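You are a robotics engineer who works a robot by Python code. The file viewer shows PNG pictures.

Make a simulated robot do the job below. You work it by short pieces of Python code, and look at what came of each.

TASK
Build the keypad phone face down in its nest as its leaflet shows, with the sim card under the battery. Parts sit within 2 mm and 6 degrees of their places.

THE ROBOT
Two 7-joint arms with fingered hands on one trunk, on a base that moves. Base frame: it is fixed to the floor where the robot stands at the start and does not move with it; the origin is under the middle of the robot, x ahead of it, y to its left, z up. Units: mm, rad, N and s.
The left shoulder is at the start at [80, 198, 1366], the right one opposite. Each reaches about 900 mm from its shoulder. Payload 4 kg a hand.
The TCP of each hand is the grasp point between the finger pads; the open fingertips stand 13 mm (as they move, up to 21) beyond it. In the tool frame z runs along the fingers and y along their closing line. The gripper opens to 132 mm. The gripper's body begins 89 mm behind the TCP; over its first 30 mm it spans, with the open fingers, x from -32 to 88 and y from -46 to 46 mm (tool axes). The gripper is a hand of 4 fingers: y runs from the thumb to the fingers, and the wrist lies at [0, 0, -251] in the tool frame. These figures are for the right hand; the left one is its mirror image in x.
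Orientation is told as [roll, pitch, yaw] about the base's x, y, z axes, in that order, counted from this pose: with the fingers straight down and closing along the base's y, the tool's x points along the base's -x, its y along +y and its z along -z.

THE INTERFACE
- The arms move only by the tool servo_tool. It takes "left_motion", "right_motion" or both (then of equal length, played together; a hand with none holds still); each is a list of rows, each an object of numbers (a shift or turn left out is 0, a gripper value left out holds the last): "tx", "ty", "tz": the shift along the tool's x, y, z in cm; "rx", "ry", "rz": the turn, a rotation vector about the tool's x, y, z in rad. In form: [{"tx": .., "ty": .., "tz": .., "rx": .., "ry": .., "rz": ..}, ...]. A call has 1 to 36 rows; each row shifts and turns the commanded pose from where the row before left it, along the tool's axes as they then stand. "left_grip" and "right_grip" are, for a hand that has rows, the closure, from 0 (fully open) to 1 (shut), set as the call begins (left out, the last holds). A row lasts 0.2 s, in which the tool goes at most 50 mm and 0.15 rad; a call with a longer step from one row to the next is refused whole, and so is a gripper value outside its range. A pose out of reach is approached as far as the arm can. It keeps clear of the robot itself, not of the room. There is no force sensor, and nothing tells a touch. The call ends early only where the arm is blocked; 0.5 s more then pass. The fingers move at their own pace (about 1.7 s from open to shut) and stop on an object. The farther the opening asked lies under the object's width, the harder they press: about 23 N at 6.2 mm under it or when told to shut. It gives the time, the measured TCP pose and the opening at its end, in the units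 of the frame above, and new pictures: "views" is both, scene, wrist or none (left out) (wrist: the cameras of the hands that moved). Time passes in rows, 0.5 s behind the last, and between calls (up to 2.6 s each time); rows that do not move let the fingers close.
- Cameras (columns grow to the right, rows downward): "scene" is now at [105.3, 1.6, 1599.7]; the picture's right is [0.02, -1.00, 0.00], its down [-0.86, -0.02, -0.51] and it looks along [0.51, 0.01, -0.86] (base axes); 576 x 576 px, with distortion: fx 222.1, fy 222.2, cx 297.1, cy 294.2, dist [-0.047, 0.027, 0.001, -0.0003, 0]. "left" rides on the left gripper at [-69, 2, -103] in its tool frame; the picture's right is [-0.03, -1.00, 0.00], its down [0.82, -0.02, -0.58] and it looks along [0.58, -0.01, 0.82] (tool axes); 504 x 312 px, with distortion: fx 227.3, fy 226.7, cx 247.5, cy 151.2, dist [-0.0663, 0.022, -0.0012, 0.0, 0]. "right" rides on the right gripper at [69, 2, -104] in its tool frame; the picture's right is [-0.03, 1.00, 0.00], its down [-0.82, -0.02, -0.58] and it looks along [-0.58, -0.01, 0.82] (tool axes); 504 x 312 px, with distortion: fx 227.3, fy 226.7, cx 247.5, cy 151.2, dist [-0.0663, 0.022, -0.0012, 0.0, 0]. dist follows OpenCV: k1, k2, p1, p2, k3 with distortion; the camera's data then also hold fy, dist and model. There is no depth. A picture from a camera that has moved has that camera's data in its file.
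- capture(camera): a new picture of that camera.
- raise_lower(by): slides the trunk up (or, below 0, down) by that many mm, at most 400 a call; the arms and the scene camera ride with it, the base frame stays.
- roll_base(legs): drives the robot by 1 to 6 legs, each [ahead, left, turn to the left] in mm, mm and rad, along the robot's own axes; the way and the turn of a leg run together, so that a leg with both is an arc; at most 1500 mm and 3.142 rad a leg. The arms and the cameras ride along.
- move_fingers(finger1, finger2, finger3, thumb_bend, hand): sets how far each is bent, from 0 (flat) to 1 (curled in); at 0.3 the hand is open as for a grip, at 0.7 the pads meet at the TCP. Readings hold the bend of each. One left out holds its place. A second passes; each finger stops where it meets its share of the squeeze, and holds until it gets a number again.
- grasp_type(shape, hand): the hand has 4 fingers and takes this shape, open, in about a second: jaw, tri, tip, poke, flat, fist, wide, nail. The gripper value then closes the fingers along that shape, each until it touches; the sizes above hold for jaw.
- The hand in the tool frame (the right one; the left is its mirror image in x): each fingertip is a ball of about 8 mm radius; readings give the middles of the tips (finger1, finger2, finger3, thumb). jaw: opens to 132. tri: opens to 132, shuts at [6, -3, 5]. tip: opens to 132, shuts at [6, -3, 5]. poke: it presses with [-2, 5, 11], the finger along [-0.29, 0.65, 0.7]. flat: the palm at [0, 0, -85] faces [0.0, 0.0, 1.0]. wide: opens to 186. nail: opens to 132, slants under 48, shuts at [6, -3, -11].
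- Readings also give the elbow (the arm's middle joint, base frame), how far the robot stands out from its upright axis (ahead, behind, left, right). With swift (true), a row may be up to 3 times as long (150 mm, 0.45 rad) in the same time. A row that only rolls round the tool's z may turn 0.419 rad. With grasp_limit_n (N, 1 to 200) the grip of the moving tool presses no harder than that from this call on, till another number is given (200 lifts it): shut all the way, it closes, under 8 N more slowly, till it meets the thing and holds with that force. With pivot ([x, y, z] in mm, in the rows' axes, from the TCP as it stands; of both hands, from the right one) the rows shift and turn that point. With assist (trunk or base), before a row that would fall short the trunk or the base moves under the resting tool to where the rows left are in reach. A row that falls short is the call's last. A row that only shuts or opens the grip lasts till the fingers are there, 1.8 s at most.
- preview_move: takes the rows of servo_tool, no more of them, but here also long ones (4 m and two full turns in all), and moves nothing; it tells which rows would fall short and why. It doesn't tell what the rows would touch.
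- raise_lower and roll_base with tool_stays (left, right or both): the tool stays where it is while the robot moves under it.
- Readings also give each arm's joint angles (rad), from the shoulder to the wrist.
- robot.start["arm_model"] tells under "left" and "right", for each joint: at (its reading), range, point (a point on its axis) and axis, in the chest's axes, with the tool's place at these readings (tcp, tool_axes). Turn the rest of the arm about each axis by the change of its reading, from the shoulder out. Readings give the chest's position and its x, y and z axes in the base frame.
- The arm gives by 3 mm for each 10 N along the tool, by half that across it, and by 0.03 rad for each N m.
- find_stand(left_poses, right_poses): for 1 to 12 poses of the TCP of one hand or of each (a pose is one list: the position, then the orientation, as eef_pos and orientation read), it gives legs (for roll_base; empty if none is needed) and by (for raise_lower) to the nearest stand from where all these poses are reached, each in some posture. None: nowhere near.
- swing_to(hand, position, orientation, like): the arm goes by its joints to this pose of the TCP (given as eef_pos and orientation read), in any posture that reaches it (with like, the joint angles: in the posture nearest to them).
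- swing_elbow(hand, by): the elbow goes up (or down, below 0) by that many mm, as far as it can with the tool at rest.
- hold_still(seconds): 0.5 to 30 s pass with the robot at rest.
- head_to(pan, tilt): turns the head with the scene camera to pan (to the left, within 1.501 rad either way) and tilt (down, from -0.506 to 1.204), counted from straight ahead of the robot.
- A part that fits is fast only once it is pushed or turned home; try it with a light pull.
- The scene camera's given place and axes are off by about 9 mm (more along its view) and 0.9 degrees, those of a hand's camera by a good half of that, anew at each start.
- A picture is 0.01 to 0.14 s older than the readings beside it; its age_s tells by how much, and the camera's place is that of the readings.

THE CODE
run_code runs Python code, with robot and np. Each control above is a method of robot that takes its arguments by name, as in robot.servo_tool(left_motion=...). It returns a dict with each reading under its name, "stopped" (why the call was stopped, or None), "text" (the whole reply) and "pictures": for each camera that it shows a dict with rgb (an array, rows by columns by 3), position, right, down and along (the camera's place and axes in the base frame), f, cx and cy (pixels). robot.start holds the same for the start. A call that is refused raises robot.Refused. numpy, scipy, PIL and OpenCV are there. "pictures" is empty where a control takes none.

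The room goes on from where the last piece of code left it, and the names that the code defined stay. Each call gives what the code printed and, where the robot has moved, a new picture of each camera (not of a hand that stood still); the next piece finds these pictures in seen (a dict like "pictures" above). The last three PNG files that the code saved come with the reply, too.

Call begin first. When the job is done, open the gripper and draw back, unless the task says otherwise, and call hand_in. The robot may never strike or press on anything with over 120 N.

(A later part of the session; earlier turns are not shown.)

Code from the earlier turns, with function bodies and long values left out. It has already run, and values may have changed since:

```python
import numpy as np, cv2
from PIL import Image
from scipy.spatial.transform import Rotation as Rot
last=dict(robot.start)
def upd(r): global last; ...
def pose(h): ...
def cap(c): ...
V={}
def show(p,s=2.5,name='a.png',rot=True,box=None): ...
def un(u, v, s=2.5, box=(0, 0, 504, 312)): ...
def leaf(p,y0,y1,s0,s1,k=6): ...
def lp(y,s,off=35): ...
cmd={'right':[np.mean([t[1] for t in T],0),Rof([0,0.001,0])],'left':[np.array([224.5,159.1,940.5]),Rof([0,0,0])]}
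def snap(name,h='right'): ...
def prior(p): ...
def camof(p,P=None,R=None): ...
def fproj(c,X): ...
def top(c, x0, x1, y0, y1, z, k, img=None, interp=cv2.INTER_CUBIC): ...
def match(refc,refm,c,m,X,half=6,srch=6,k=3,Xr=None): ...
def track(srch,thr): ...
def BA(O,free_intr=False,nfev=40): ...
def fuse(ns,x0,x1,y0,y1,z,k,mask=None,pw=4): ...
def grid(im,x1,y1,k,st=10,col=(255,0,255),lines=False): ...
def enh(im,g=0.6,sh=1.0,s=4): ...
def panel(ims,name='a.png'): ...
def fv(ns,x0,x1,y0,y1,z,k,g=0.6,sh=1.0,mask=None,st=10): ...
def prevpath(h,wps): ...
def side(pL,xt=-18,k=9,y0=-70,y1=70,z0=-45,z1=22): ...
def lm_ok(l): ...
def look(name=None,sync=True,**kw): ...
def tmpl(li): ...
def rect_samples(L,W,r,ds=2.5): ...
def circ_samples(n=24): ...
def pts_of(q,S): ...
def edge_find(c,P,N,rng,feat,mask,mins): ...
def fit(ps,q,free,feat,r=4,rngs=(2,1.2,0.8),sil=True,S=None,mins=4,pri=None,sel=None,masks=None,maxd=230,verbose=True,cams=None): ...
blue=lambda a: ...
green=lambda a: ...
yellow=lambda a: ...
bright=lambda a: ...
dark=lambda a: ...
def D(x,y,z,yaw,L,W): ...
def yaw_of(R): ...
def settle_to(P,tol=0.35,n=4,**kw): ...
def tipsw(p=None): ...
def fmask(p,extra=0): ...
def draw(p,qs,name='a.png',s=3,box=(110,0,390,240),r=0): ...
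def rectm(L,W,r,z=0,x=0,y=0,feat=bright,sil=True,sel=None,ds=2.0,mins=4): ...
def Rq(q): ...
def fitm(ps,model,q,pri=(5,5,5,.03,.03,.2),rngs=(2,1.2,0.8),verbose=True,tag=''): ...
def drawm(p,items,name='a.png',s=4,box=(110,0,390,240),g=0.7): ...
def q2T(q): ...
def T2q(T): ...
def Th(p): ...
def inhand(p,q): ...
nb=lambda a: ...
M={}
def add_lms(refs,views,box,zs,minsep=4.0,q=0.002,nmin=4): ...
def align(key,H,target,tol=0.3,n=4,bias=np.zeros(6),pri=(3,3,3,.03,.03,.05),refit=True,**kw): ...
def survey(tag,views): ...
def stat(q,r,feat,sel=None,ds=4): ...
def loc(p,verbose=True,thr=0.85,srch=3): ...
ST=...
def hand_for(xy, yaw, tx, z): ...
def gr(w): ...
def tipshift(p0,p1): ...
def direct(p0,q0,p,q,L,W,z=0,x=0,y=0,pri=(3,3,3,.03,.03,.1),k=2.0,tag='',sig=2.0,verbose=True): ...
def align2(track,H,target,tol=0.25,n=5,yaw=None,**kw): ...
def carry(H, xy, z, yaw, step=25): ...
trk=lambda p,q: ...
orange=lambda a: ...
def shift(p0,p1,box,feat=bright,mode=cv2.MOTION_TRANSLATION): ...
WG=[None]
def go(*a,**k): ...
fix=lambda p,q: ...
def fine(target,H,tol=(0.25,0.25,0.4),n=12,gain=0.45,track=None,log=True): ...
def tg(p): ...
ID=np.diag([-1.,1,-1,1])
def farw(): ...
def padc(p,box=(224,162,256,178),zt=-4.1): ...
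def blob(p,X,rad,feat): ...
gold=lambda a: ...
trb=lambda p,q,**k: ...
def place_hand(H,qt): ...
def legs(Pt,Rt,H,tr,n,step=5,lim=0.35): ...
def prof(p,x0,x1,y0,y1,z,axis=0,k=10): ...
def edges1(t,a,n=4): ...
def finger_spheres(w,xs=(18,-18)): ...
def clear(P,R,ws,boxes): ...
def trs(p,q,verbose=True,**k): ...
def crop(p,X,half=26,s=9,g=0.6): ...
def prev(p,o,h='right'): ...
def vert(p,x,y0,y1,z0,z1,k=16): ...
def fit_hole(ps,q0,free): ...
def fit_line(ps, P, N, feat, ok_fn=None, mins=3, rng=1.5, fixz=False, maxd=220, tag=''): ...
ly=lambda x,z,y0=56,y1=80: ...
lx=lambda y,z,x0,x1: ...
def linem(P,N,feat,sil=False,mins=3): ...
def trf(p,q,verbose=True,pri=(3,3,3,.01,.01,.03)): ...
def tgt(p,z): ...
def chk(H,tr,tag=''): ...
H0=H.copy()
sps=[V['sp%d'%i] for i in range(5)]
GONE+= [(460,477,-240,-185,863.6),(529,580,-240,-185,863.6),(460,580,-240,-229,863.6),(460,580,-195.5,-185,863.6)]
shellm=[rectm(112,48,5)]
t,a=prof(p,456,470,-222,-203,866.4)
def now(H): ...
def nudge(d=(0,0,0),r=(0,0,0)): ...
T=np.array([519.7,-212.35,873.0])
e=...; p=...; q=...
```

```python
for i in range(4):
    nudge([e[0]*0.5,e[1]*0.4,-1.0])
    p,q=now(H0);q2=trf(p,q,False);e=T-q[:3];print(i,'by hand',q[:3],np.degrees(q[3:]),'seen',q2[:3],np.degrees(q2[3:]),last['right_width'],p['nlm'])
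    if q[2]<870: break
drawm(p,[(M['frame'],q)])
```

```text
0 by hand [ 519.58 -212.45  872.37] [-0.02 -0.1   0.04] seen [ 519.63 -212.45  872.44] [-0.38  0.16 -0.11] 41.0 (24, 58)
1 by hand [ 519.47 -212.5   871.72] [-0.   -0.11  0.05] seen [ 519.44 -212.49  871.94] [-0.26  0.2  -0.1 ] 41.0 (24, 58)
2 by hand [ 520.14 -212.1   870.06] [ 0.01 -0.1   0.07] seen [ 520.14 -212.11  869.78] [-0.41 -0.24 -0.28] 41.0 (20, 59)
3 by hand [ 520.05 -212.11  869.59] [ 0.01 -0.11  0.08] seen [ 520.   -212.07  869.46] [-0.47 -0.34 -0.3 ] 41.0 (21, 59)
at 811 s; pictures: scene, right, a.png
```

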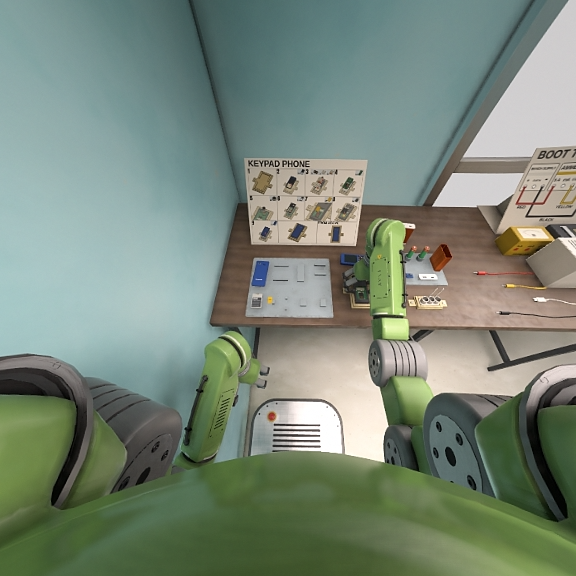

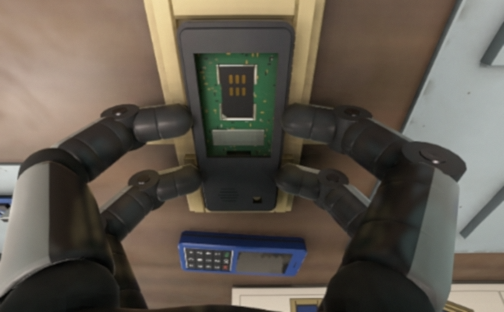

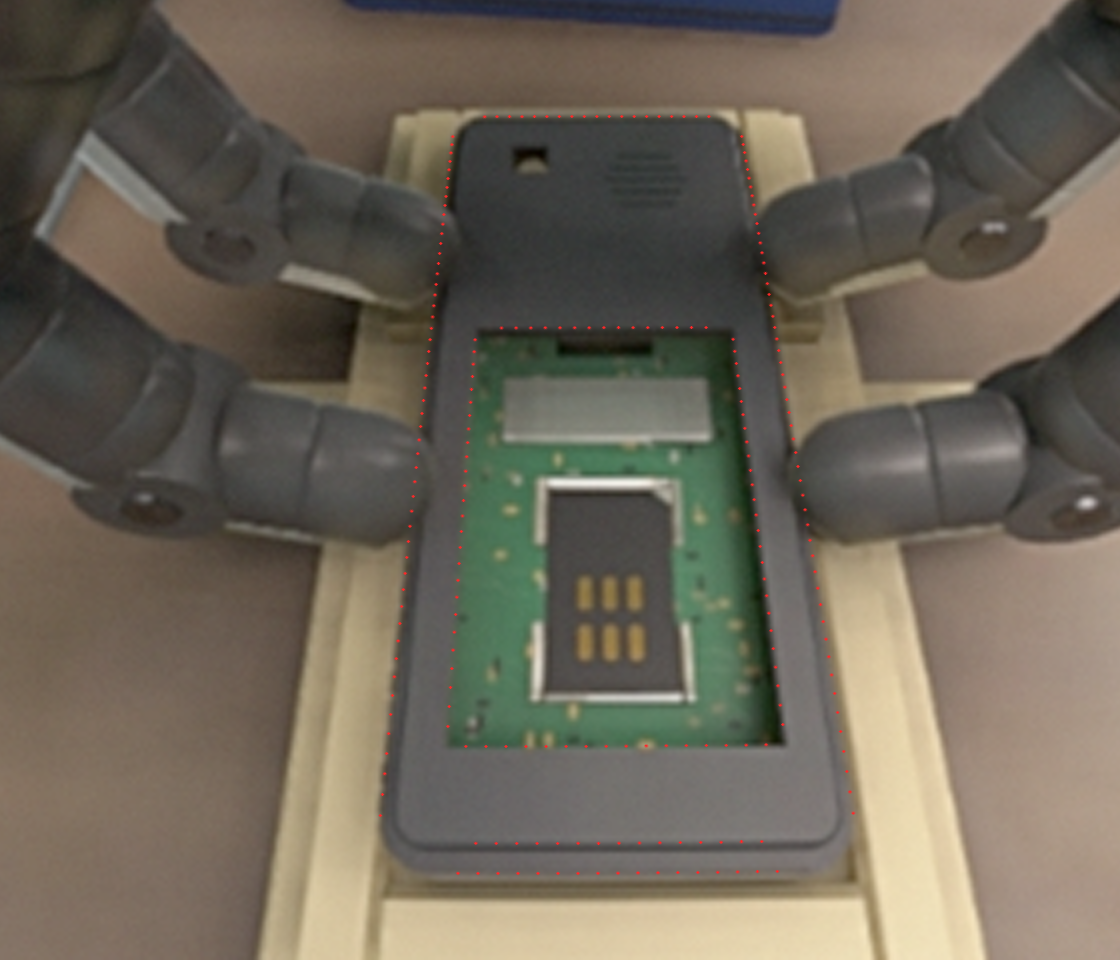

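```python
nudge([-0.25,-0.1,-0.6])
p,q=now(H0);q2=trf(p,q,False);print('by hand',q[:3],np.degrees(q[3:]),'seen',q2[:3],np.degrees(q2[3:]),last['right_width'],p['nlm'])
WG[0]=None
go(d=[0,0,0],grip=gr(46),pad=6,quiet=True);print(last['right_width'])
p=look();q=trf(p,q2)
go(d=[0,0,14],step=3,quiet=True);p=look();q=trf(p,q)
drawm(p,[(M['frame'],q)])
```

```text
by hand [ 519.39 -212.1   869.71] [ 0.02 -0.14  0.06] seen [ 519.32 -212.1   869.6 ] [-0.31 -0.71 -0.44] 41.0 (19, 56)
47.9
loc v335 (20, 63) med 0.46 0.04 P [ 522.07 -212.5   864.55] o [0.0024, -0.0019, 0.0095] dr [0.7  0.22 0.67] sd [0.04 0.04 0.09]
frame [ 519.24 -212.11  869.35   -0.51   -0.83   -0.59] sd [0.03 0.02 0.06 0.14 0.06 0.04] n 124 med 0.07
loc v336 (40, 73) med 0.38 0.07 P [ 521.77 -212.67  878.01] o [0.0024, -0.001, 0.0093] dr [ 0.02 -0.11 -0.11] sd [0.04 0.04 0.08]
frame [ 519.16 -212.07  869.6    -0.35   -0.16   -0.41] sd [0.03 0.03 0.08 0.17 0.07 0.05] n 132 med 0.10
at 816 s; pictures: scene, right, a.png
```

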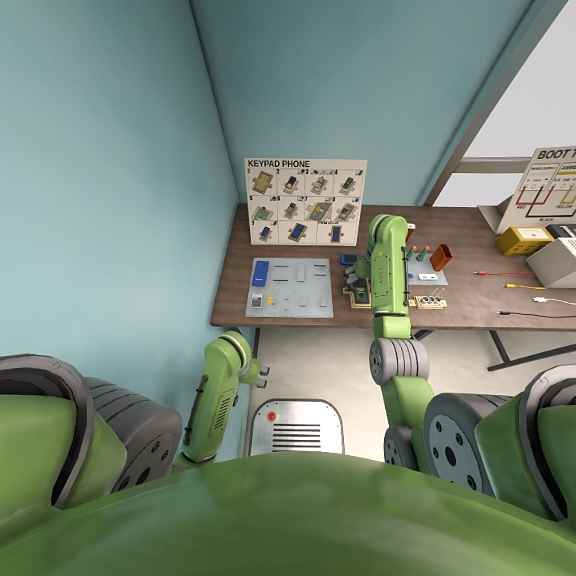

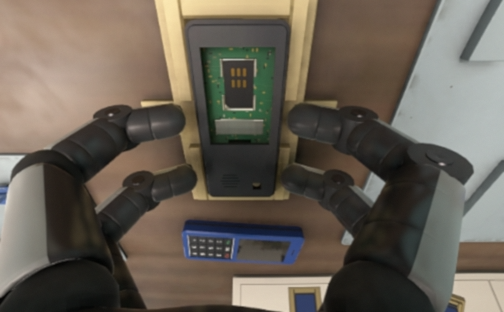

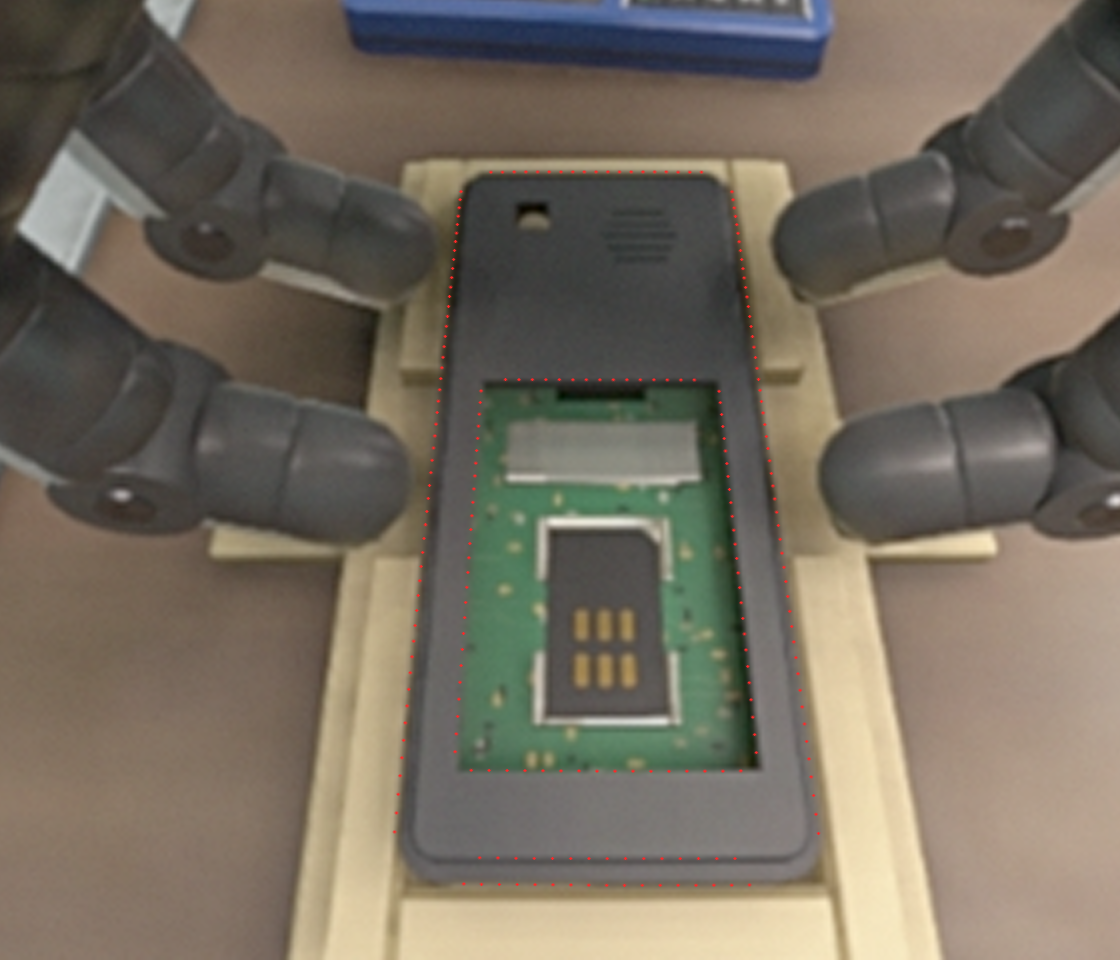

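```python
go(d=[0,0,25],quiet=True,grasp_limit_n=200)
upd(robot.grasp_type(shape='wide',hand='right'))
ps=survey('fa',[([560,-213,892],[0,0.1,0]),([545,-170,892],[0,0.1,0]),([545,-245,894],[0,0.1,0]),([490,-213,892],[0,0.1,0])])
qa=fitm(ps,M['frame'],q,pri=(3,3,3,.03,.03,.03),tag='frame')
go([490,-213,915],[0,0,0],quiet=True);print(prev([490,-213,897],[0,-0.7,0]))
```

```text
loc fa0 (57, 81) med 0.35 0.04 P [ 560.18 -212.07  891.61] o [0.0019, 0.0982, 0.0032] dr [ 0.26 -0.27  0.19] sd [0.05 0.04 0.07]
loc fa1 (67, 69) med 0.36 0.04 P [ 545.53 -170.02  893.05] o [0.0005, 0.0963, 0.0025] dr [-0.34  0.17 -0.3 ] sd [0.06 0.05 0.09]
loc fa2 (58, 88) med 0.38 0.04 P [ 544.84 -245.24  894.42] o [0.0026, 0.0965, 0.0029] dr [ 0.64 -0.66 -0.02] sd [0.06 0.04 0.08]
loc fa3 (48, 126) med 0.40 0.06 P [ 489.68 -213.45  892.86] o [0.001, 0.1006, 0.0032] dr [ 0.04 -0.08 -0.  ] sd [0.05 0.04 0.08]
frame [ 518.78 -212.13  869.68    0.02   -0.28   -0.04] sd [0.02 0.02 0.04 0.11 0.04 0.03] n 407 med 0.10
every row is in reach
right fingertips at the last pose, as now bent (base frame): [[468.0, -109.0, 896.0], [496.0, -110.0, 918.0], [495.0, -315.0, 919.0], [466.0, -313.0, 896.0]]
at 825 s; pictures: scene, right
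```

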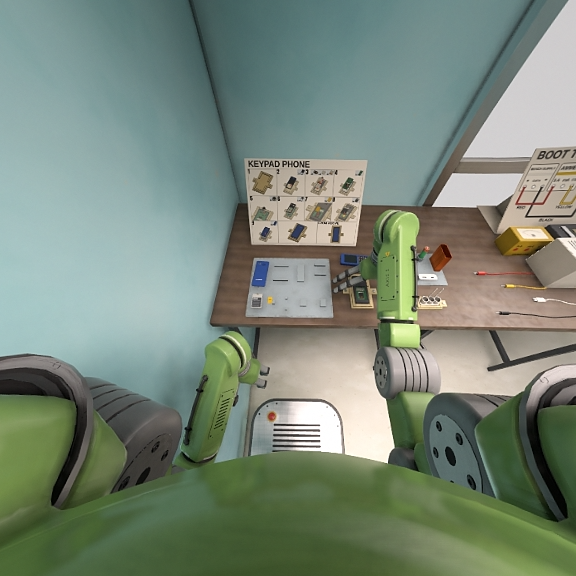

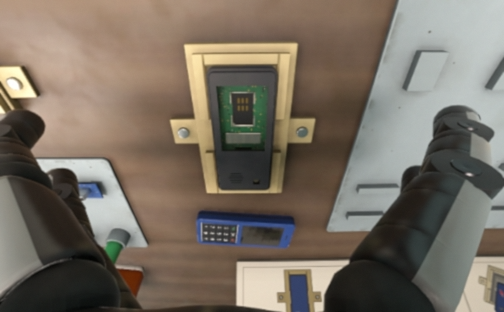

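```python
go([490,-200,915],[0,-0.7,0],quiet=True);go([490,-200,897],quiet=True);p=look('fal0',sync=False)
print(camof(p)['position'],last['right_elbow'])
def vprof(p,x,y0,y1,z0=858,z1=878,f=None):
    zs=np.arange(z0,z1,0.1);Y,Z=np.meshgrid(np.arange(y0,y1,0.5),zs);uv=fproj(camof(p),np.stack([np.full_like(Y,x),Y,Z],-1)).astype(np.float32)
    return zs,cv2.remap(p['rgb'].astype(np.float32),uv[...,0],uv[...,1],cv2.INTER_CUBIC).mean(1)
zs,a=vprof(p,463.7,-218,-206);print([(float(t),float(g)) for t,g in edges1(zs,np.log(a.mean(1))*100,7)]);print([(float(t),float(g)) for t,g in edges1(zs,a[:,2]-a[:,0],4)])
Image.fromarray(vert(p,463.7,-245,-180,854,880)).save('a.png')
```

```text
loc fal0 (17, 101) med 1.10 0.08 P [ 488.56 -199.79  897.94] o [0.0029, -0.6995, 0.0032] dr [-1.23 -0.52  0.14] sd [0.09 0.05 0.06]
[ 368.75 -194.46  934.26] [43.4, -199.9, 977.6]
[(862.0, -113.5), (863.0, 20.5), (865.9, -35.29999923706055), (868.1, 46.0), (869.6, -65.4000015258789), (871.1, 76.0), (877.5, 15.300000190734863)]
[(861.5, 21.299999237060547), (861.9, 24.700000762939453), (865.9, -9.399999618530273), (877.1, -8.800000190734863)]
at 829 s; pictures: scene, right, a.png
```

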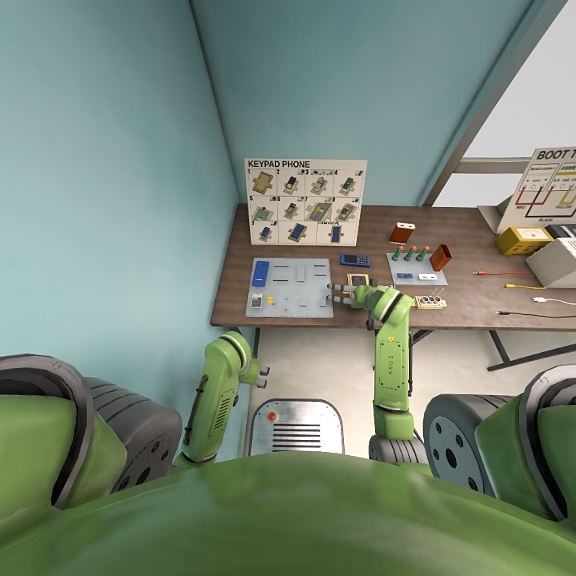

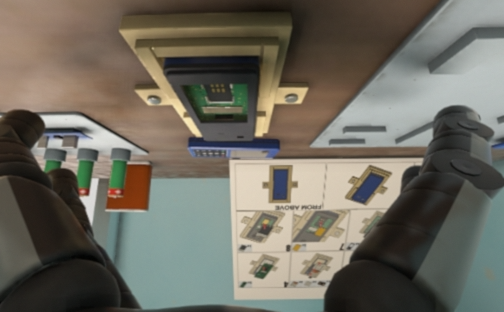

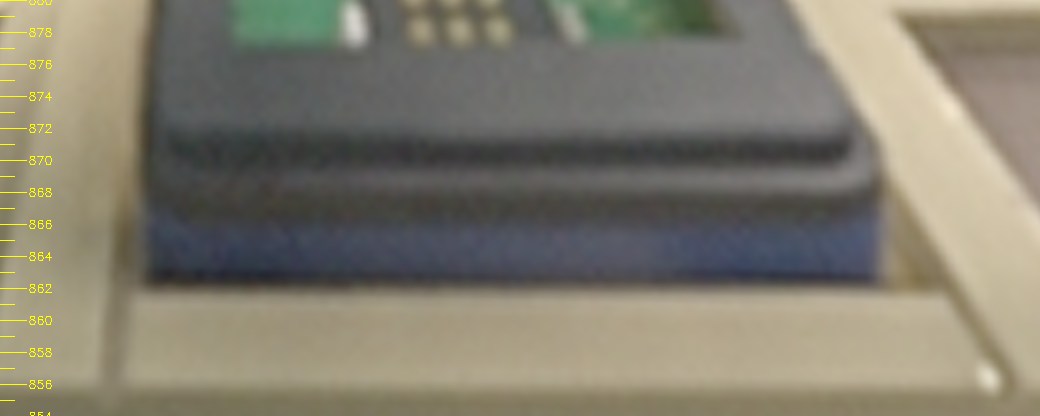

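```python
go([500,-200,925],[0,-0.7,0],quiet=True);go([520,-200,925],[0,0,0],quiet=True);go([520,-200,925],[0,0,-1.57],quiet=True)
print(prev([520,-205,900],[0,-0.7,-1.57]))
```

```text
every row is in reach
right fingertips at the last pose, as now bent (base frame): [[623.0, -182.0, 899.0], [622.0, -210.0, 921.0], [417.0, -209.0, 922.0], [419.0, -180.0, 899.0]]
at 836 s; pictures: scene, right
```

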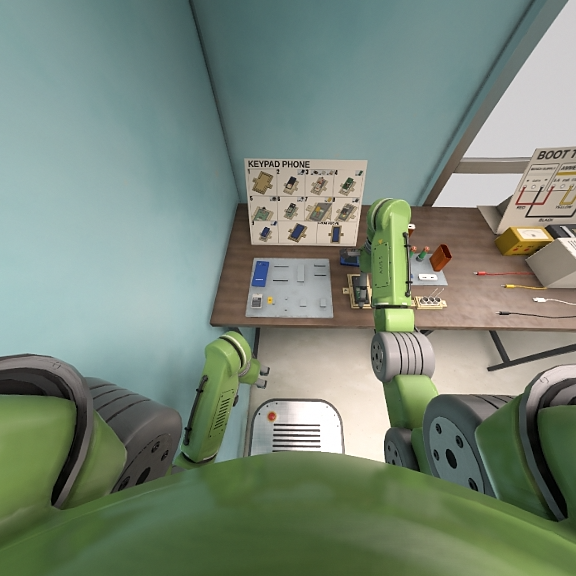

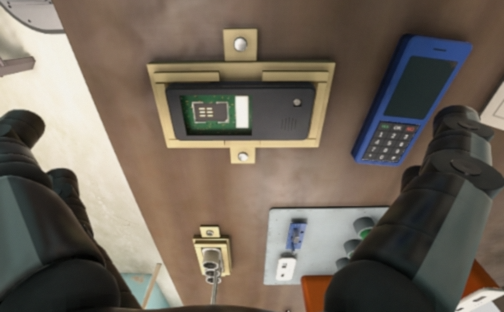

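```python
go([520,-205,920],[0,-0.7,-1.57],quiet=True);go([520,-205,899],quiet=True);p=look('fas0',sync=False)
print(camof(p)['position'],last['right_elbow'])
def vertY(p,y,x0,x1,z0,z1,k=9):
    xs=x1-np.arange(int((x1-x0)*k))/k;zs=z1-np.arange(int((z1-z0)*k))/k
    X,Z=np.meshgrid(xs,zs);uv=fproj(camof(p),np.stack([X,np.full_like(X,y),Z],-1)).astype(np.float32)
    im=cv2.remap(enh(p['rgb'],0.5,0.5,1.5),uv[...,0],uv[...,1],cv2.INTER_CUBIC)
    for z in range(int(np.ceil(z0)),int(z1)+1,2):
        r=int((z1-z)*k);cv2.line(im,(0,r),(14,r),(255,255,0),1);cv2.putText(im,str(z),(16,r+4),0,0.4,(255,255,0),1)
    return im
def sprof(p,y,x0,x1,z0=858,z1=880):
    zs=np.arange(z0,z1,0.1);X,Z=np.meshgrid(np.arange(x0,x1,0.5),zs);uv=fproj(camof(p),np.stack([X,np.full_like(X,y),Z],-1)).astype(np.float32)
    return zs,cv2.remap(p['rgb'].astype(np.float32),uv[...,0],uv[...,1],cv2.INTER_CUBIC).mean(1)
fl=lambda e:[(round(float(t),1),round(float(g))) for t,g in e]
def seam(p):
    for x in(478,500,520,540,562):
        zs,a=sprof(p,-188.3,x-8,x+8);print(x,fl(edges1(zs,np.log(a.mean(1))*100,6)),'blue',fl(edges1(zs,a[:,2]-a[:,0],3)))
seam(p)
Image.fromarray(vertY(p,-188.3,452,588,854,884)).save('a.png')
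```

```text
loc fas0 (14, 46) med 0.34 0.04 P [ 519.   -204.61  899.41] o [0.0022, -0.697, -1.5715] dr [ 0.05 -0.15  0.69] sd [0.06 0.1  0.05]
[524.87 -84.92 936.02] [229.9, -144.6, 1070.3]
478 [(858.3, 62), (864.0, -188), (864.7, 53), (869.2, 68), (871.0, -101), (872.2, 107)] blue [(858.3, -18), (863.6, 36), (867.2, -9)]
500 [(858.3, 49), (864.0, -141), (865.1, 38), (869.5, 49), (871.0, -72), (872.3, 107)] blue [(863.5, 28), (864.0, 26), (875.9, -14)]
520 [(858.3, -37), (860.8, -79), (869.4, 68), (871.2, -109), (872.3, 123), (875.9, 26)] blue [(859.7, 16), (860.3, 20), (860.8, 20)]
540 [(858.3, 48), (864.1, -153), (865.2, 36), (869.4, 82), (871.3, -130), (872.4, 140)] blue [(863.0, 23), (863.6, 31), (864.1, 29)]
562 [(858.2, 67), (864.1, -199), (869.1, 93), (871.3, -134), (872.5, 136), (873.0, 102)] blue [(858.5, -17), (863.6, 41), (864.1, 34)]
at 839 s; pictures: scene, right, a.png
```

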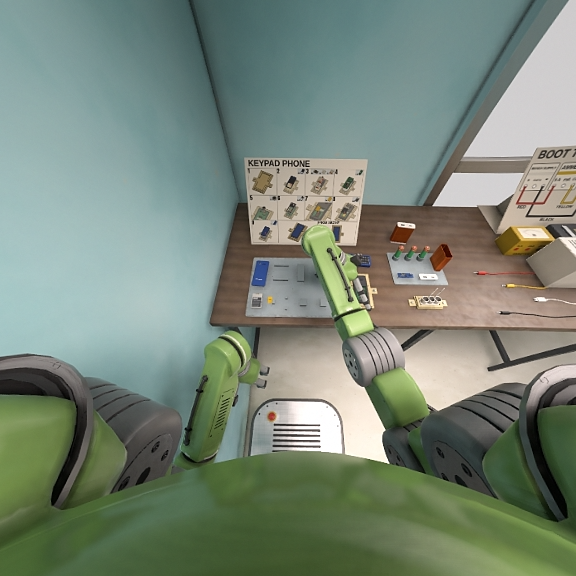

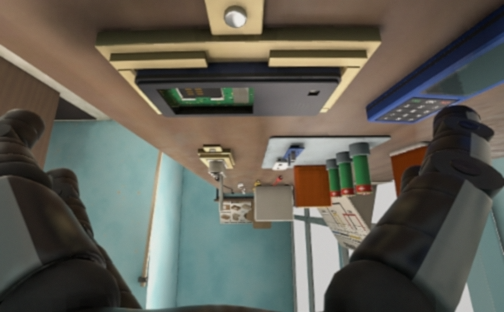

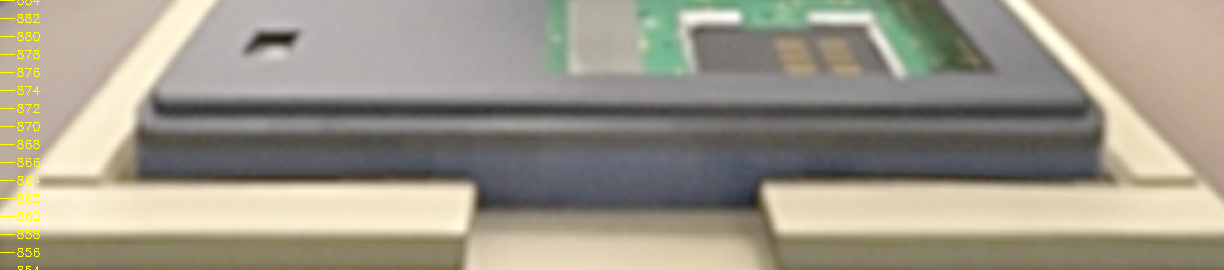

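```python
go([520,-205,925],quiet=True);go([520,-205,925],[0,0,-1.57],quiet=True);go([520,-212,925],[0,0,0],quiet=True)
upd(robot.grasp_type(shape='jaw',hand='right'))
go([516.5,-212.3,900],[0,0,0],grip=1.0,pad=9,grasp_limit_n=200)
print(last['right_fingertips'],last['right_bend'])
p,_,_=fine([516.5,-212.3,886],ID,tol=(.7,.6,.7),n=3)
q=trf(p,qa);drawm(p,[(M['frame'],q)])
```

```text
r cmd [ 516.5 -212.3  900. ] err [-0.6 -0.8  0.5] mrad [-3. -1.  3.] w 53.3
[[18.1, 30.0, 5.2], [-17.6, 33.3, 4.6], [-18.4, -33.4, 4.6], [18.8, -37.0, 5.2]] [0.56, 0.55, 0.54, 0.52]
0 err [ -0.11   0.13 -13.77]  53.3
1 err [ 0.59 -0.11 -2.51] cmd [  0.    0.  -11.7] got [ -0.7    0.24 -11.26] 0.1
2 err [-0.29 -0.1  -1.03] cmd [ 0.26  0.   -2.13] got [ 0.87 -0.01 -1.48] 0.1
part [ 516.79 -212.2   887.03] [-0.15  0.03  0.16] hand [ 516.79 -212.2   887.03] nlm (19, 57)
frame [ 518.52 -212.58  872.23   -0.05    1.93   -0.35] sd [0.03 0.06 0.09 0.21 0.07 0.1 ] n 74 med 0.04
at 853 s; pictures: scene, right, a.png
```

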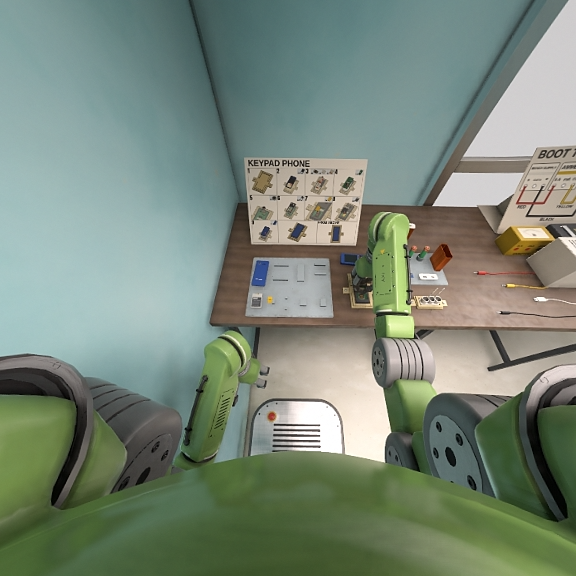

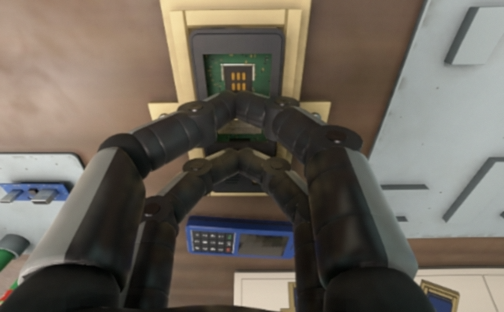

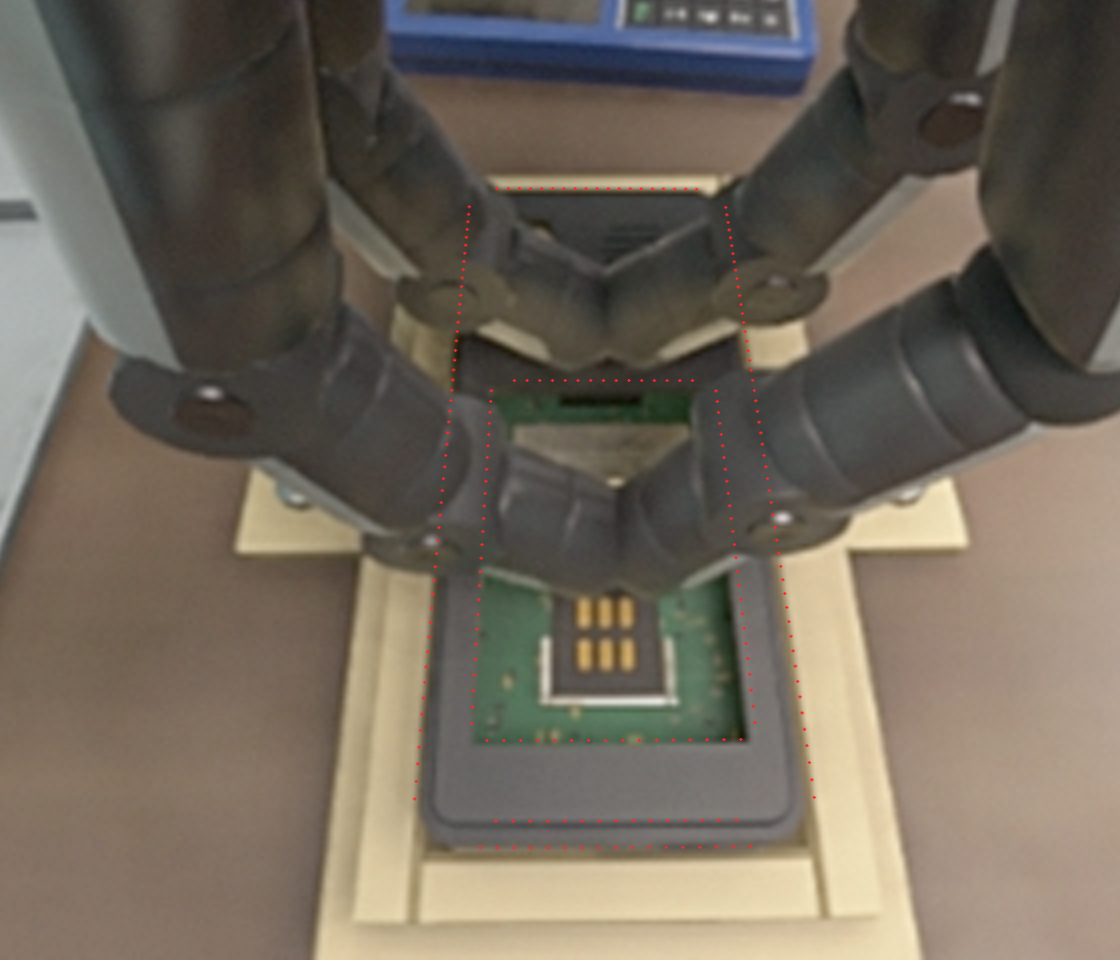

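```python
def press(n=5,dz=2.0,hold=1.0):
    z0=pose('right')[0][2];c0=cmd['right'][0][2]
    for i in range(n):
        go(d=[0,0,-dz],step=1,quiet=True);tp=pose('right')[0];t=np.array(last['right_fingertips'])
        print(i,'cmd %.1f'%(cmd['right'][0][2]-c0),'got %.1f'%(tp[2]-z0),tp,last['right_orientation'],'tips z',t[:,2],'y',t[:,1])
    upd(robot.hold_still(seconds=hold))
    p=look(sync=False)
    go(d=[0,0,n*dz],step=2,quiet=True);print('back',pose('right')[0])
    return p
pp=press(5)
show(pp,3,box=(110,0,390,240))
```

```text
0 cmd -2.0 got -0.6 [ 515.6 -211.4  886.6] [-0.001, -0.003, 0.003] tips z [5.2 5.4 4.6 4.8] y [ 4.4  3.5 -6.8 -5.6]
1 cmd -4.0 got -0.9 [ 515.6 -211.1  886.3] [0.0, -0.005, 0.001] tips z [5.2 5.4 4.6 4.8] y [ 4.4  3.5 -6.8 -5.6]
2 cmd -6.0 got -1.0 [ 515.8 -211.1  886.2] [-0.001, -0.01, 0.003] tips z [5.2 5.4 4.6 4.8] y [ 4.4  3.5 -6.8 -5.6]
3 cmd -8.0 got -2.8 [ 517.1 -210.   884.4] [-0.002, -0.012, 0.004] tips z [5.2 5.4 4.6 4.8] y [ 4.4  3.5 -6.8 -5.6]
4 cmd -10.0 got -3.0 [ 517.2 -209.9  884.2] [-0.001, -0.014, 0.002] tips z [5.2 5.4 4.6 4.8] y [ 4.4  3.5 -6.8 -5.6]
loc v346 (19, 57) med 0.23 0.10 P [ 517.34 -211.75  885.06] o [-0.0023, -0.0139, 0.0023] dr [ 0.52 -1.12 -0.03] sd [0.05 0.05 0.1 ]
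back [ 517.  -211.5  886.1]
at 861 s; pictures: scene, a.png
```

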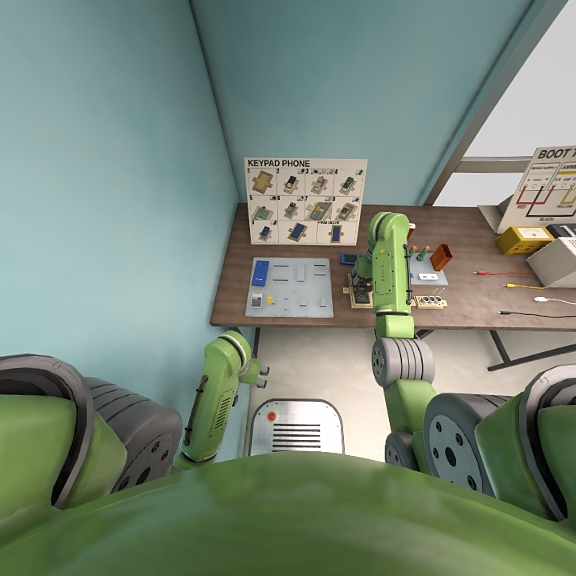

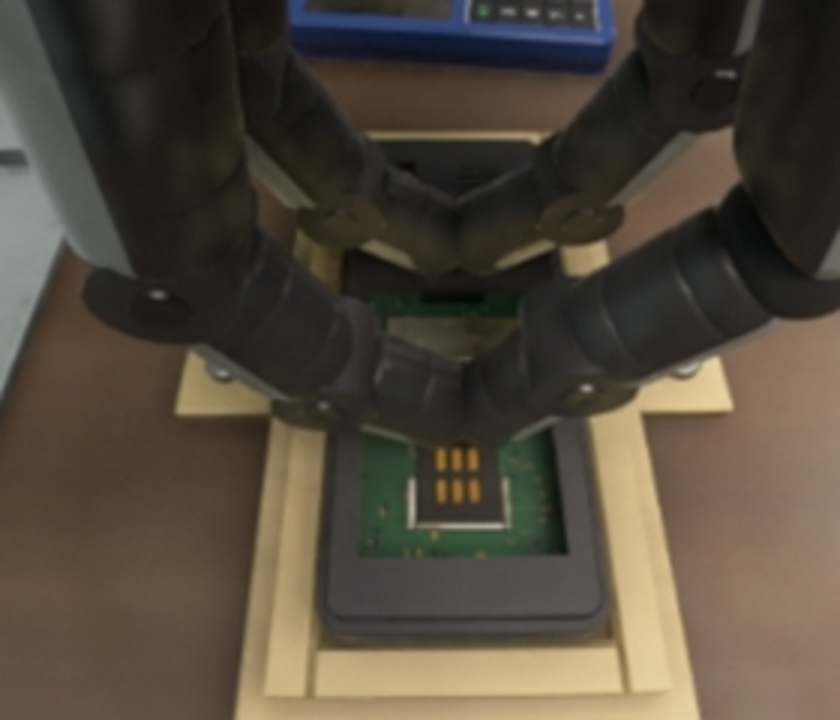

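```python
go(d=[0,0,25],quiet=True)
upd(robot.grasp_type(shape='wide',hand='right'))
ps=survey('fb',[([560,-213,892],[0,0.1,0]),([545,-170,892],[0,0.1,0]),([545,-245,894],[0,0.1,0]),([490,-213,892],[0,0.1,0])])
qb=fitm(ps,M['frame'],qa,pri=(3,3,3,.03,.03,.03),tag='frame');print(qa)
go([520,-200,925],[0,0,0],quiet=True);go([520,-200,925],[0,0,-1.57],quiet=True)
go([520,-205,920],[0,-0.7,-1.57],quiet=True);go([520,-205,899],quiet=True);p=look('fbs0',sync=False)
seam(p)
Image.fromarray(np.vstack([vertY(V[n],-188.3,452,588,854,884) for n in('fas0','fbs0')])).save('a.png')
```

```text
loc fb0 (58, 81) med 0.40 0.04 P [ 559.71 -212.74  892.07] o [0.0074, 0.0959, 0.0031] dr [-0.97 -0.34  0.16] sd [0.05 0.04 0.07]
loc fb1 (66, 70) med 0.39 0.06 P [ 544.87 -169.81  893.25] o [0.0065, 0.0946, 0.0035] dr [ 0.11 -0.02  0.29] sd [0.06 0.05 0.09]
loc fb2 (57, 88) med 0.33 0.05 P [ 544.35 -244.72  893.48] o [0.0038, 0.096, 0.0028] dr [-0.18  0.16  0.07] sd [0.06 0.04 0.08]
loc fb3 (47, 126) med 0.42 0.07 P [ 489.71 -213.07  892.5 ] o [0.0032, 0.0976, 0.003] dr [-0.13 -0.02  0.01] sd [0.05 0.04 0.08]
frame [ 519.01 -212.31  869.72    0.1    -0.25   -0.02] sd [0.03 0.02 0.03 0.1  0.04 0.03] n 411 med 0.08
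[ 518.78 -212.13  869.68    0.     -0.     -0.  ]
loc fbs0 (14, 48) med 0.25 0.05 P [ 519.71 -203.86  899.25] o [0.0015, -0.697, -1.5741] dr [-1.3   0.45 -0.32] sd [0.05 0.1  0.04]
478 [(858.3, 67), (864.0, -190), (865.0, 48), (869.5, 54), (871.1, -81), (872.4, 105)] blue [(858.3, -19), (863.5, 35), (867.6, -9)]
500 [(858.3, 52), (863.9, -126), (865.0, 30), (869.5, 58), (871.2, -94), (872.4, 124)] blue [(858.3, -11), (863.4, 26), (863.9, 24)]
520 [(860.7, -102), (861.8, 27), (867.4, -28), (869.4, 44), (871.1, -85), (872.3, 101)] blue [(860.2, 22), (860.7, 22), (867.4, -11)]
540 [(858.3, 52), (864.0, -141), (865.2, 34), (869.5, 95), (871.3, -127), (872.4, 134)] blue [(863.0, 22), (863.5, 29), (864.0, 26)]
562 [(858.3, 67), (864.1, -216), (864.7, 66), (869.5, 77), (871.3, -116), (872.6, 134)] blue [(858.5, -16), (863.6, 40), (864.1, 34)]
at 878 s; pictures: scene, right, a.png
```

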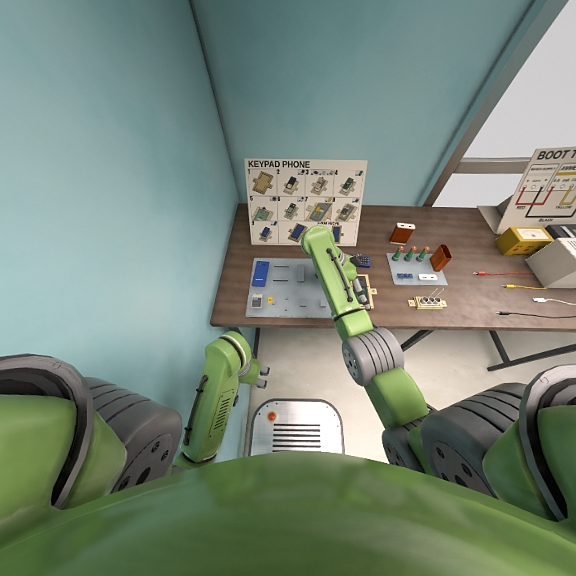

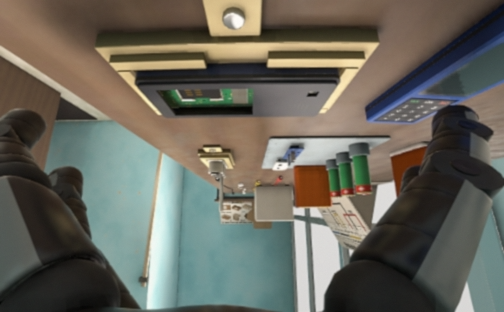

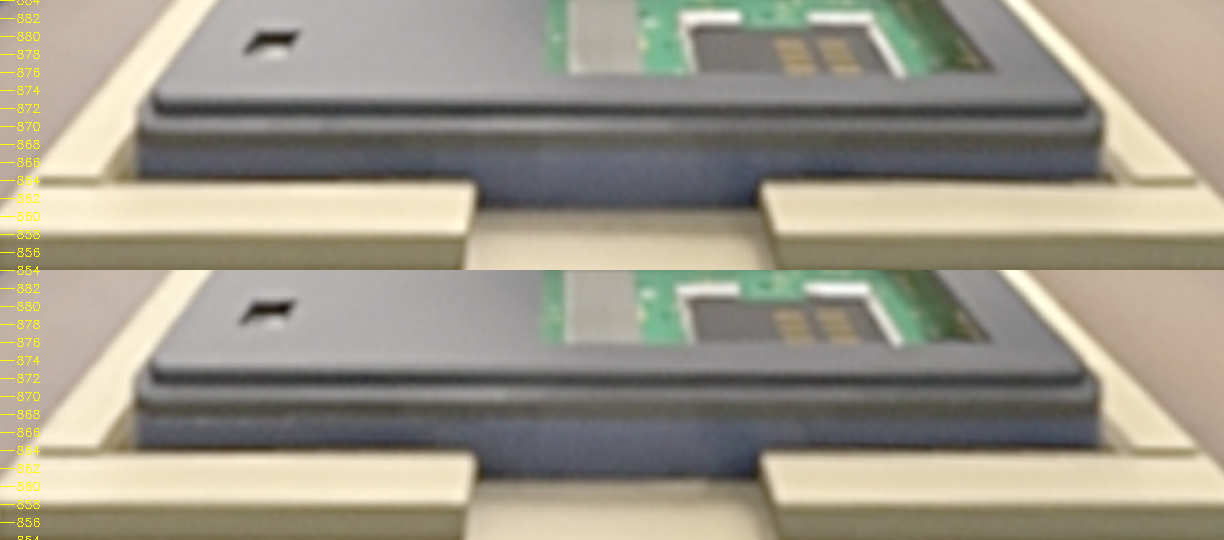

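```python
go([520,-205,925],quiet=True)
fbs=[V[n] for n in('fb0','fb1','fb2','fb3','fbs0')]
fas=[V[n] for n in('fa0','fa1','fa2','fa3','fas0','fal0')]
old=sps+[V['bo%d'%i] for i in range(6)]
_=fit_line(fbs+fas+old,lx(-180.5,863.5,470,500),(0,1,0),bright,lambda s:s>0.1,tag='rail outer top (left)')
_=fit_line(fbs+fas+old,lx(-188,863.5,470,500),(0,-1,0),bright,lambda s:s>-0.6,tag='rail inner top (left)')
_=fit_line(fbs+fas+old,ly(462,863.5,-226,-198),(1,0,0),bright,tag='rail inner top (near)')
_=fit_line(fbs,lx(-190.5,871,535,568),(0,1,0),bright,lambda s:s>0.1,tag='frame top left edge',mins=2)
_=fit_line(fbs,lx(-194.8,871,478,525),(0,1,0),bright,lambda s:s>-0.03,tag='open left')
_=fit_line(fas,ly(465.5,871,-224,-200),(-1,0,0),bright,tag='frame top near edge',mins=2)
_=fit_line(old,lx(-236.3,866.6,506,533),(0,-1,0),dark,lambda s:s<0.03,tag='shell rim right')
_=fit_line(old,lx(-188.3,866.6,506,533),(0,1,0),dark,lambda s:s<0.03,tag='shell rim left')
_=fit_line(old,ly(575.7,866.6,-226,-198),(1,0,0),dark,lambda s:s<0.03,tag='shell rim far')
```

```text
rail outer top (left) [ 484.   -180.36  864.12] sd [0.08 0.1 ] [('fb1', 0.11, -0.04), ('fbs0', 1.34, 0.02), ('fa1', 0.12, 0.02), ('fas0', 1.33, -0.02), ('bo3', 0.15, 0.0), ('bo5', 0.16, 0.02)]
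rail inner top (left) [ 484.   -186.95  864.37] sd [0.05 0.25] [('fb0', 0.15, -0.09), ('fb1', -0.16, -0.0), ('fb2', 0.37, -0.54), ('fb3', 0.15, 0.09), ('fa0', 0.14, -0.07), ('fa1', -0.16, -0.02), ('fa3', 0.15, 0.03), ('fal0', 0.11, 0.57), ('sp0', 0.14, -0.16), ('sp1', -0.09, 0.0), ('sp2', 0.37, 0.06), ('sp3', 0.15, 0.01), ('sp4', 0.14, -0.0), ('bo0', 0.14, 0.01), ('bo1', 0.15, -0.09), ('bo3', -0.2, 0.03), ('bo4', 0.42, 0.1), ('bo5', -0.2, 0.06)]
rail inner top (near) [ 461.99 -213.    863.06] sd [0.1  0.13] [('fb3', -0.21, 0.06), ('fa3', -0.21, 0.05), ('fal0', -1.31, -0.01), ('sp3', -0.07, -0.21), ('sp4', -0.27, 0.04), ('bo0', -0.21, 0.03), ('bo5', -0.08, -0.11)]
frame top left edge [ 551.   -190.68  871.49] sd [0.17 0.13] [('fb1', 0.2, 0.0), ('fbs0', 1.65, -0.0)]
open left [ 501. -195.  871.] sd [0.7 3. ] [('fb1', 0.23, 0.0)]
frame top near edge [ 465.55 -213.    870.31] sd [0.09 0.08] [('fa3', 0.25, -0.0), ('fas0', -0.9, 0.0), ('fal0', 1.51, 0.0)]
shell rim right [ 519.   -235.92  867.1 ] sd [0.11 0.34] [('sp0', -0.21, -0.06), ('sp1', -0.45, -0.01), ('sp2', 0.02, -0.04), ('sp3', -0.21, 0.02), ('sp4', -0.21, 0.1), ('bo0', -0.21, 0.02), ('bo1', -0.21, 0.03), ('bo3', -0.56, 0.05), ('bo5', -0.57, -0.12)]
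shell rim left [ 519.   -188.38  867.05] sd [0.19 0.62] [('sp0', -0.14, 0.0), ('sp2', -0.37, 0.04), ('sp3', -0.14, -0.11), ('sp4', -0.14, 0.28), ('bo0', -0.13, 0.11), ('bo1', -0.14, -0.23), ('bo4', -0.42, -0.03)]
shell rim far [ 575.65 -213.    867.08] sd [0.26 0.35] [('sp0', -0.53, -0.0), ('sp1', -0.64, -0.07), ('sp2', -0.63, -0.04), ('sp3', -0.9, 0.18), ('sp4', -1.11, 0.03), ('bo0', -1.05, -0.08), ('bo1', -0.65, -0.08), ('bo3', -0.62, 0.14), ('bo4', -0.62, 0.07), ('bo5', -0.92, -0.03)]
at 879 s; pictures: scene, right
```

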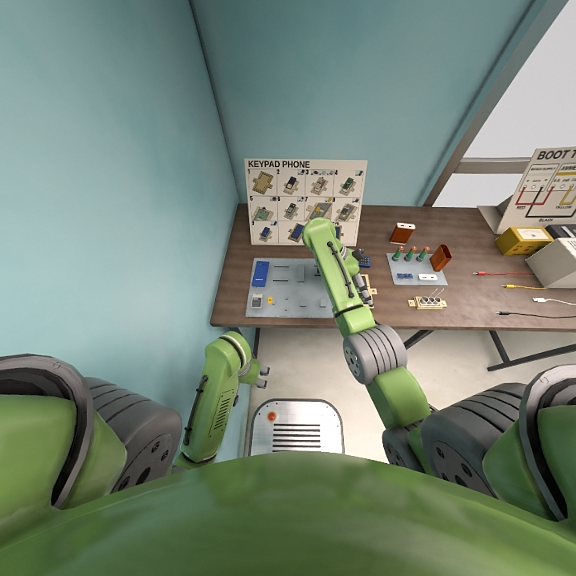

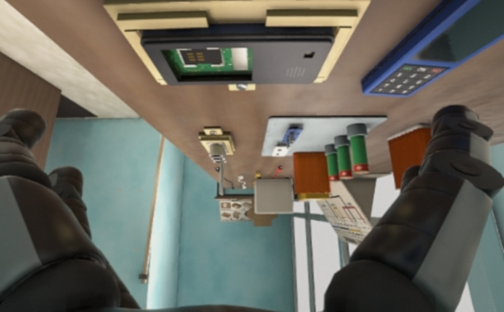

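```python
ST[3]['P'][:,2]=864.05;ST[3]['P'][:,0]=462.1
go([520,-205,925],[0,0,-1.57],quiet=True);go([522,-212,925],[0,0,0],quiet=True)
upd(robot.grasp_type(shape='nail',hand='right'))
go([522,-212.3,890],[0,0,0.005],grip=gr(46),pad=9,grasp_limit_n=200)
go([522,-212.3,873],quiet=True);print(last['right_width'])
p,_,_=fine([522,-212.6,868],ID,tol=(1,.5,.7),n=3)
p,_,_=fine([522,-212.6,865.3],ID,tol=(1,.5,.3),n=7)
q=trf(p,qb);drawm(p,[(M['frame'],q)])
```

```text
r cmd [ 522.  -212.3  890. ] err [-1.2  0.4  0.3] mrad [ 4. -1. -6.] w 47.9
47.9
0 err [-0.47 -0.63 -5.01]  47.9
1 err [-0.18 -0.58 -1.06] cmd [ 0.   -0.28 -4.26] got [-0.29 -0.05 -3.95] 47.9
2 err [-0.39 -0.56 -0.08] cmd [ 0.   -0.26 -0.48] got [ 0.21 -0.02 -0.98] 47.9
part [ 522.39 -212.04  868.08] [0.14 0.05 0.02] hand [ 522.39 -212.04  868.08] nlm (24, 58)
0 err [-0.39 -0.56 -2.79]  47.9
1 err [-0.37  0.54 -0.6 ] cmd [ 0.   -0.25 -2.37] got [-0.02 -1.1  -2.19] 47.9
2 err [-0.4   0.52 -0.55] cmd [ 0.    0.24 -0.27] got [ 0.03  0.02 -0.06] 47.9
3 err [-0.11 -0.4  -0.07] cmd [ 0.    0.23 -0.25] got [-0.3   0.92 -0.47] 47.9
part [ 522.11 -212.2   865.37] [ 0.2  -0.03 -0.  ] hand [ 522.11 -212.2   865.37] nlm (23, 63)
frame [ 519.65 -212.22  869.51   -0.28   -0.78   -0.65] sd [0.03 0.02 0.06 0.14 0.06 0.04] n 124 med 0.08
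at 895 s; pictures: scene, right, a.png
```

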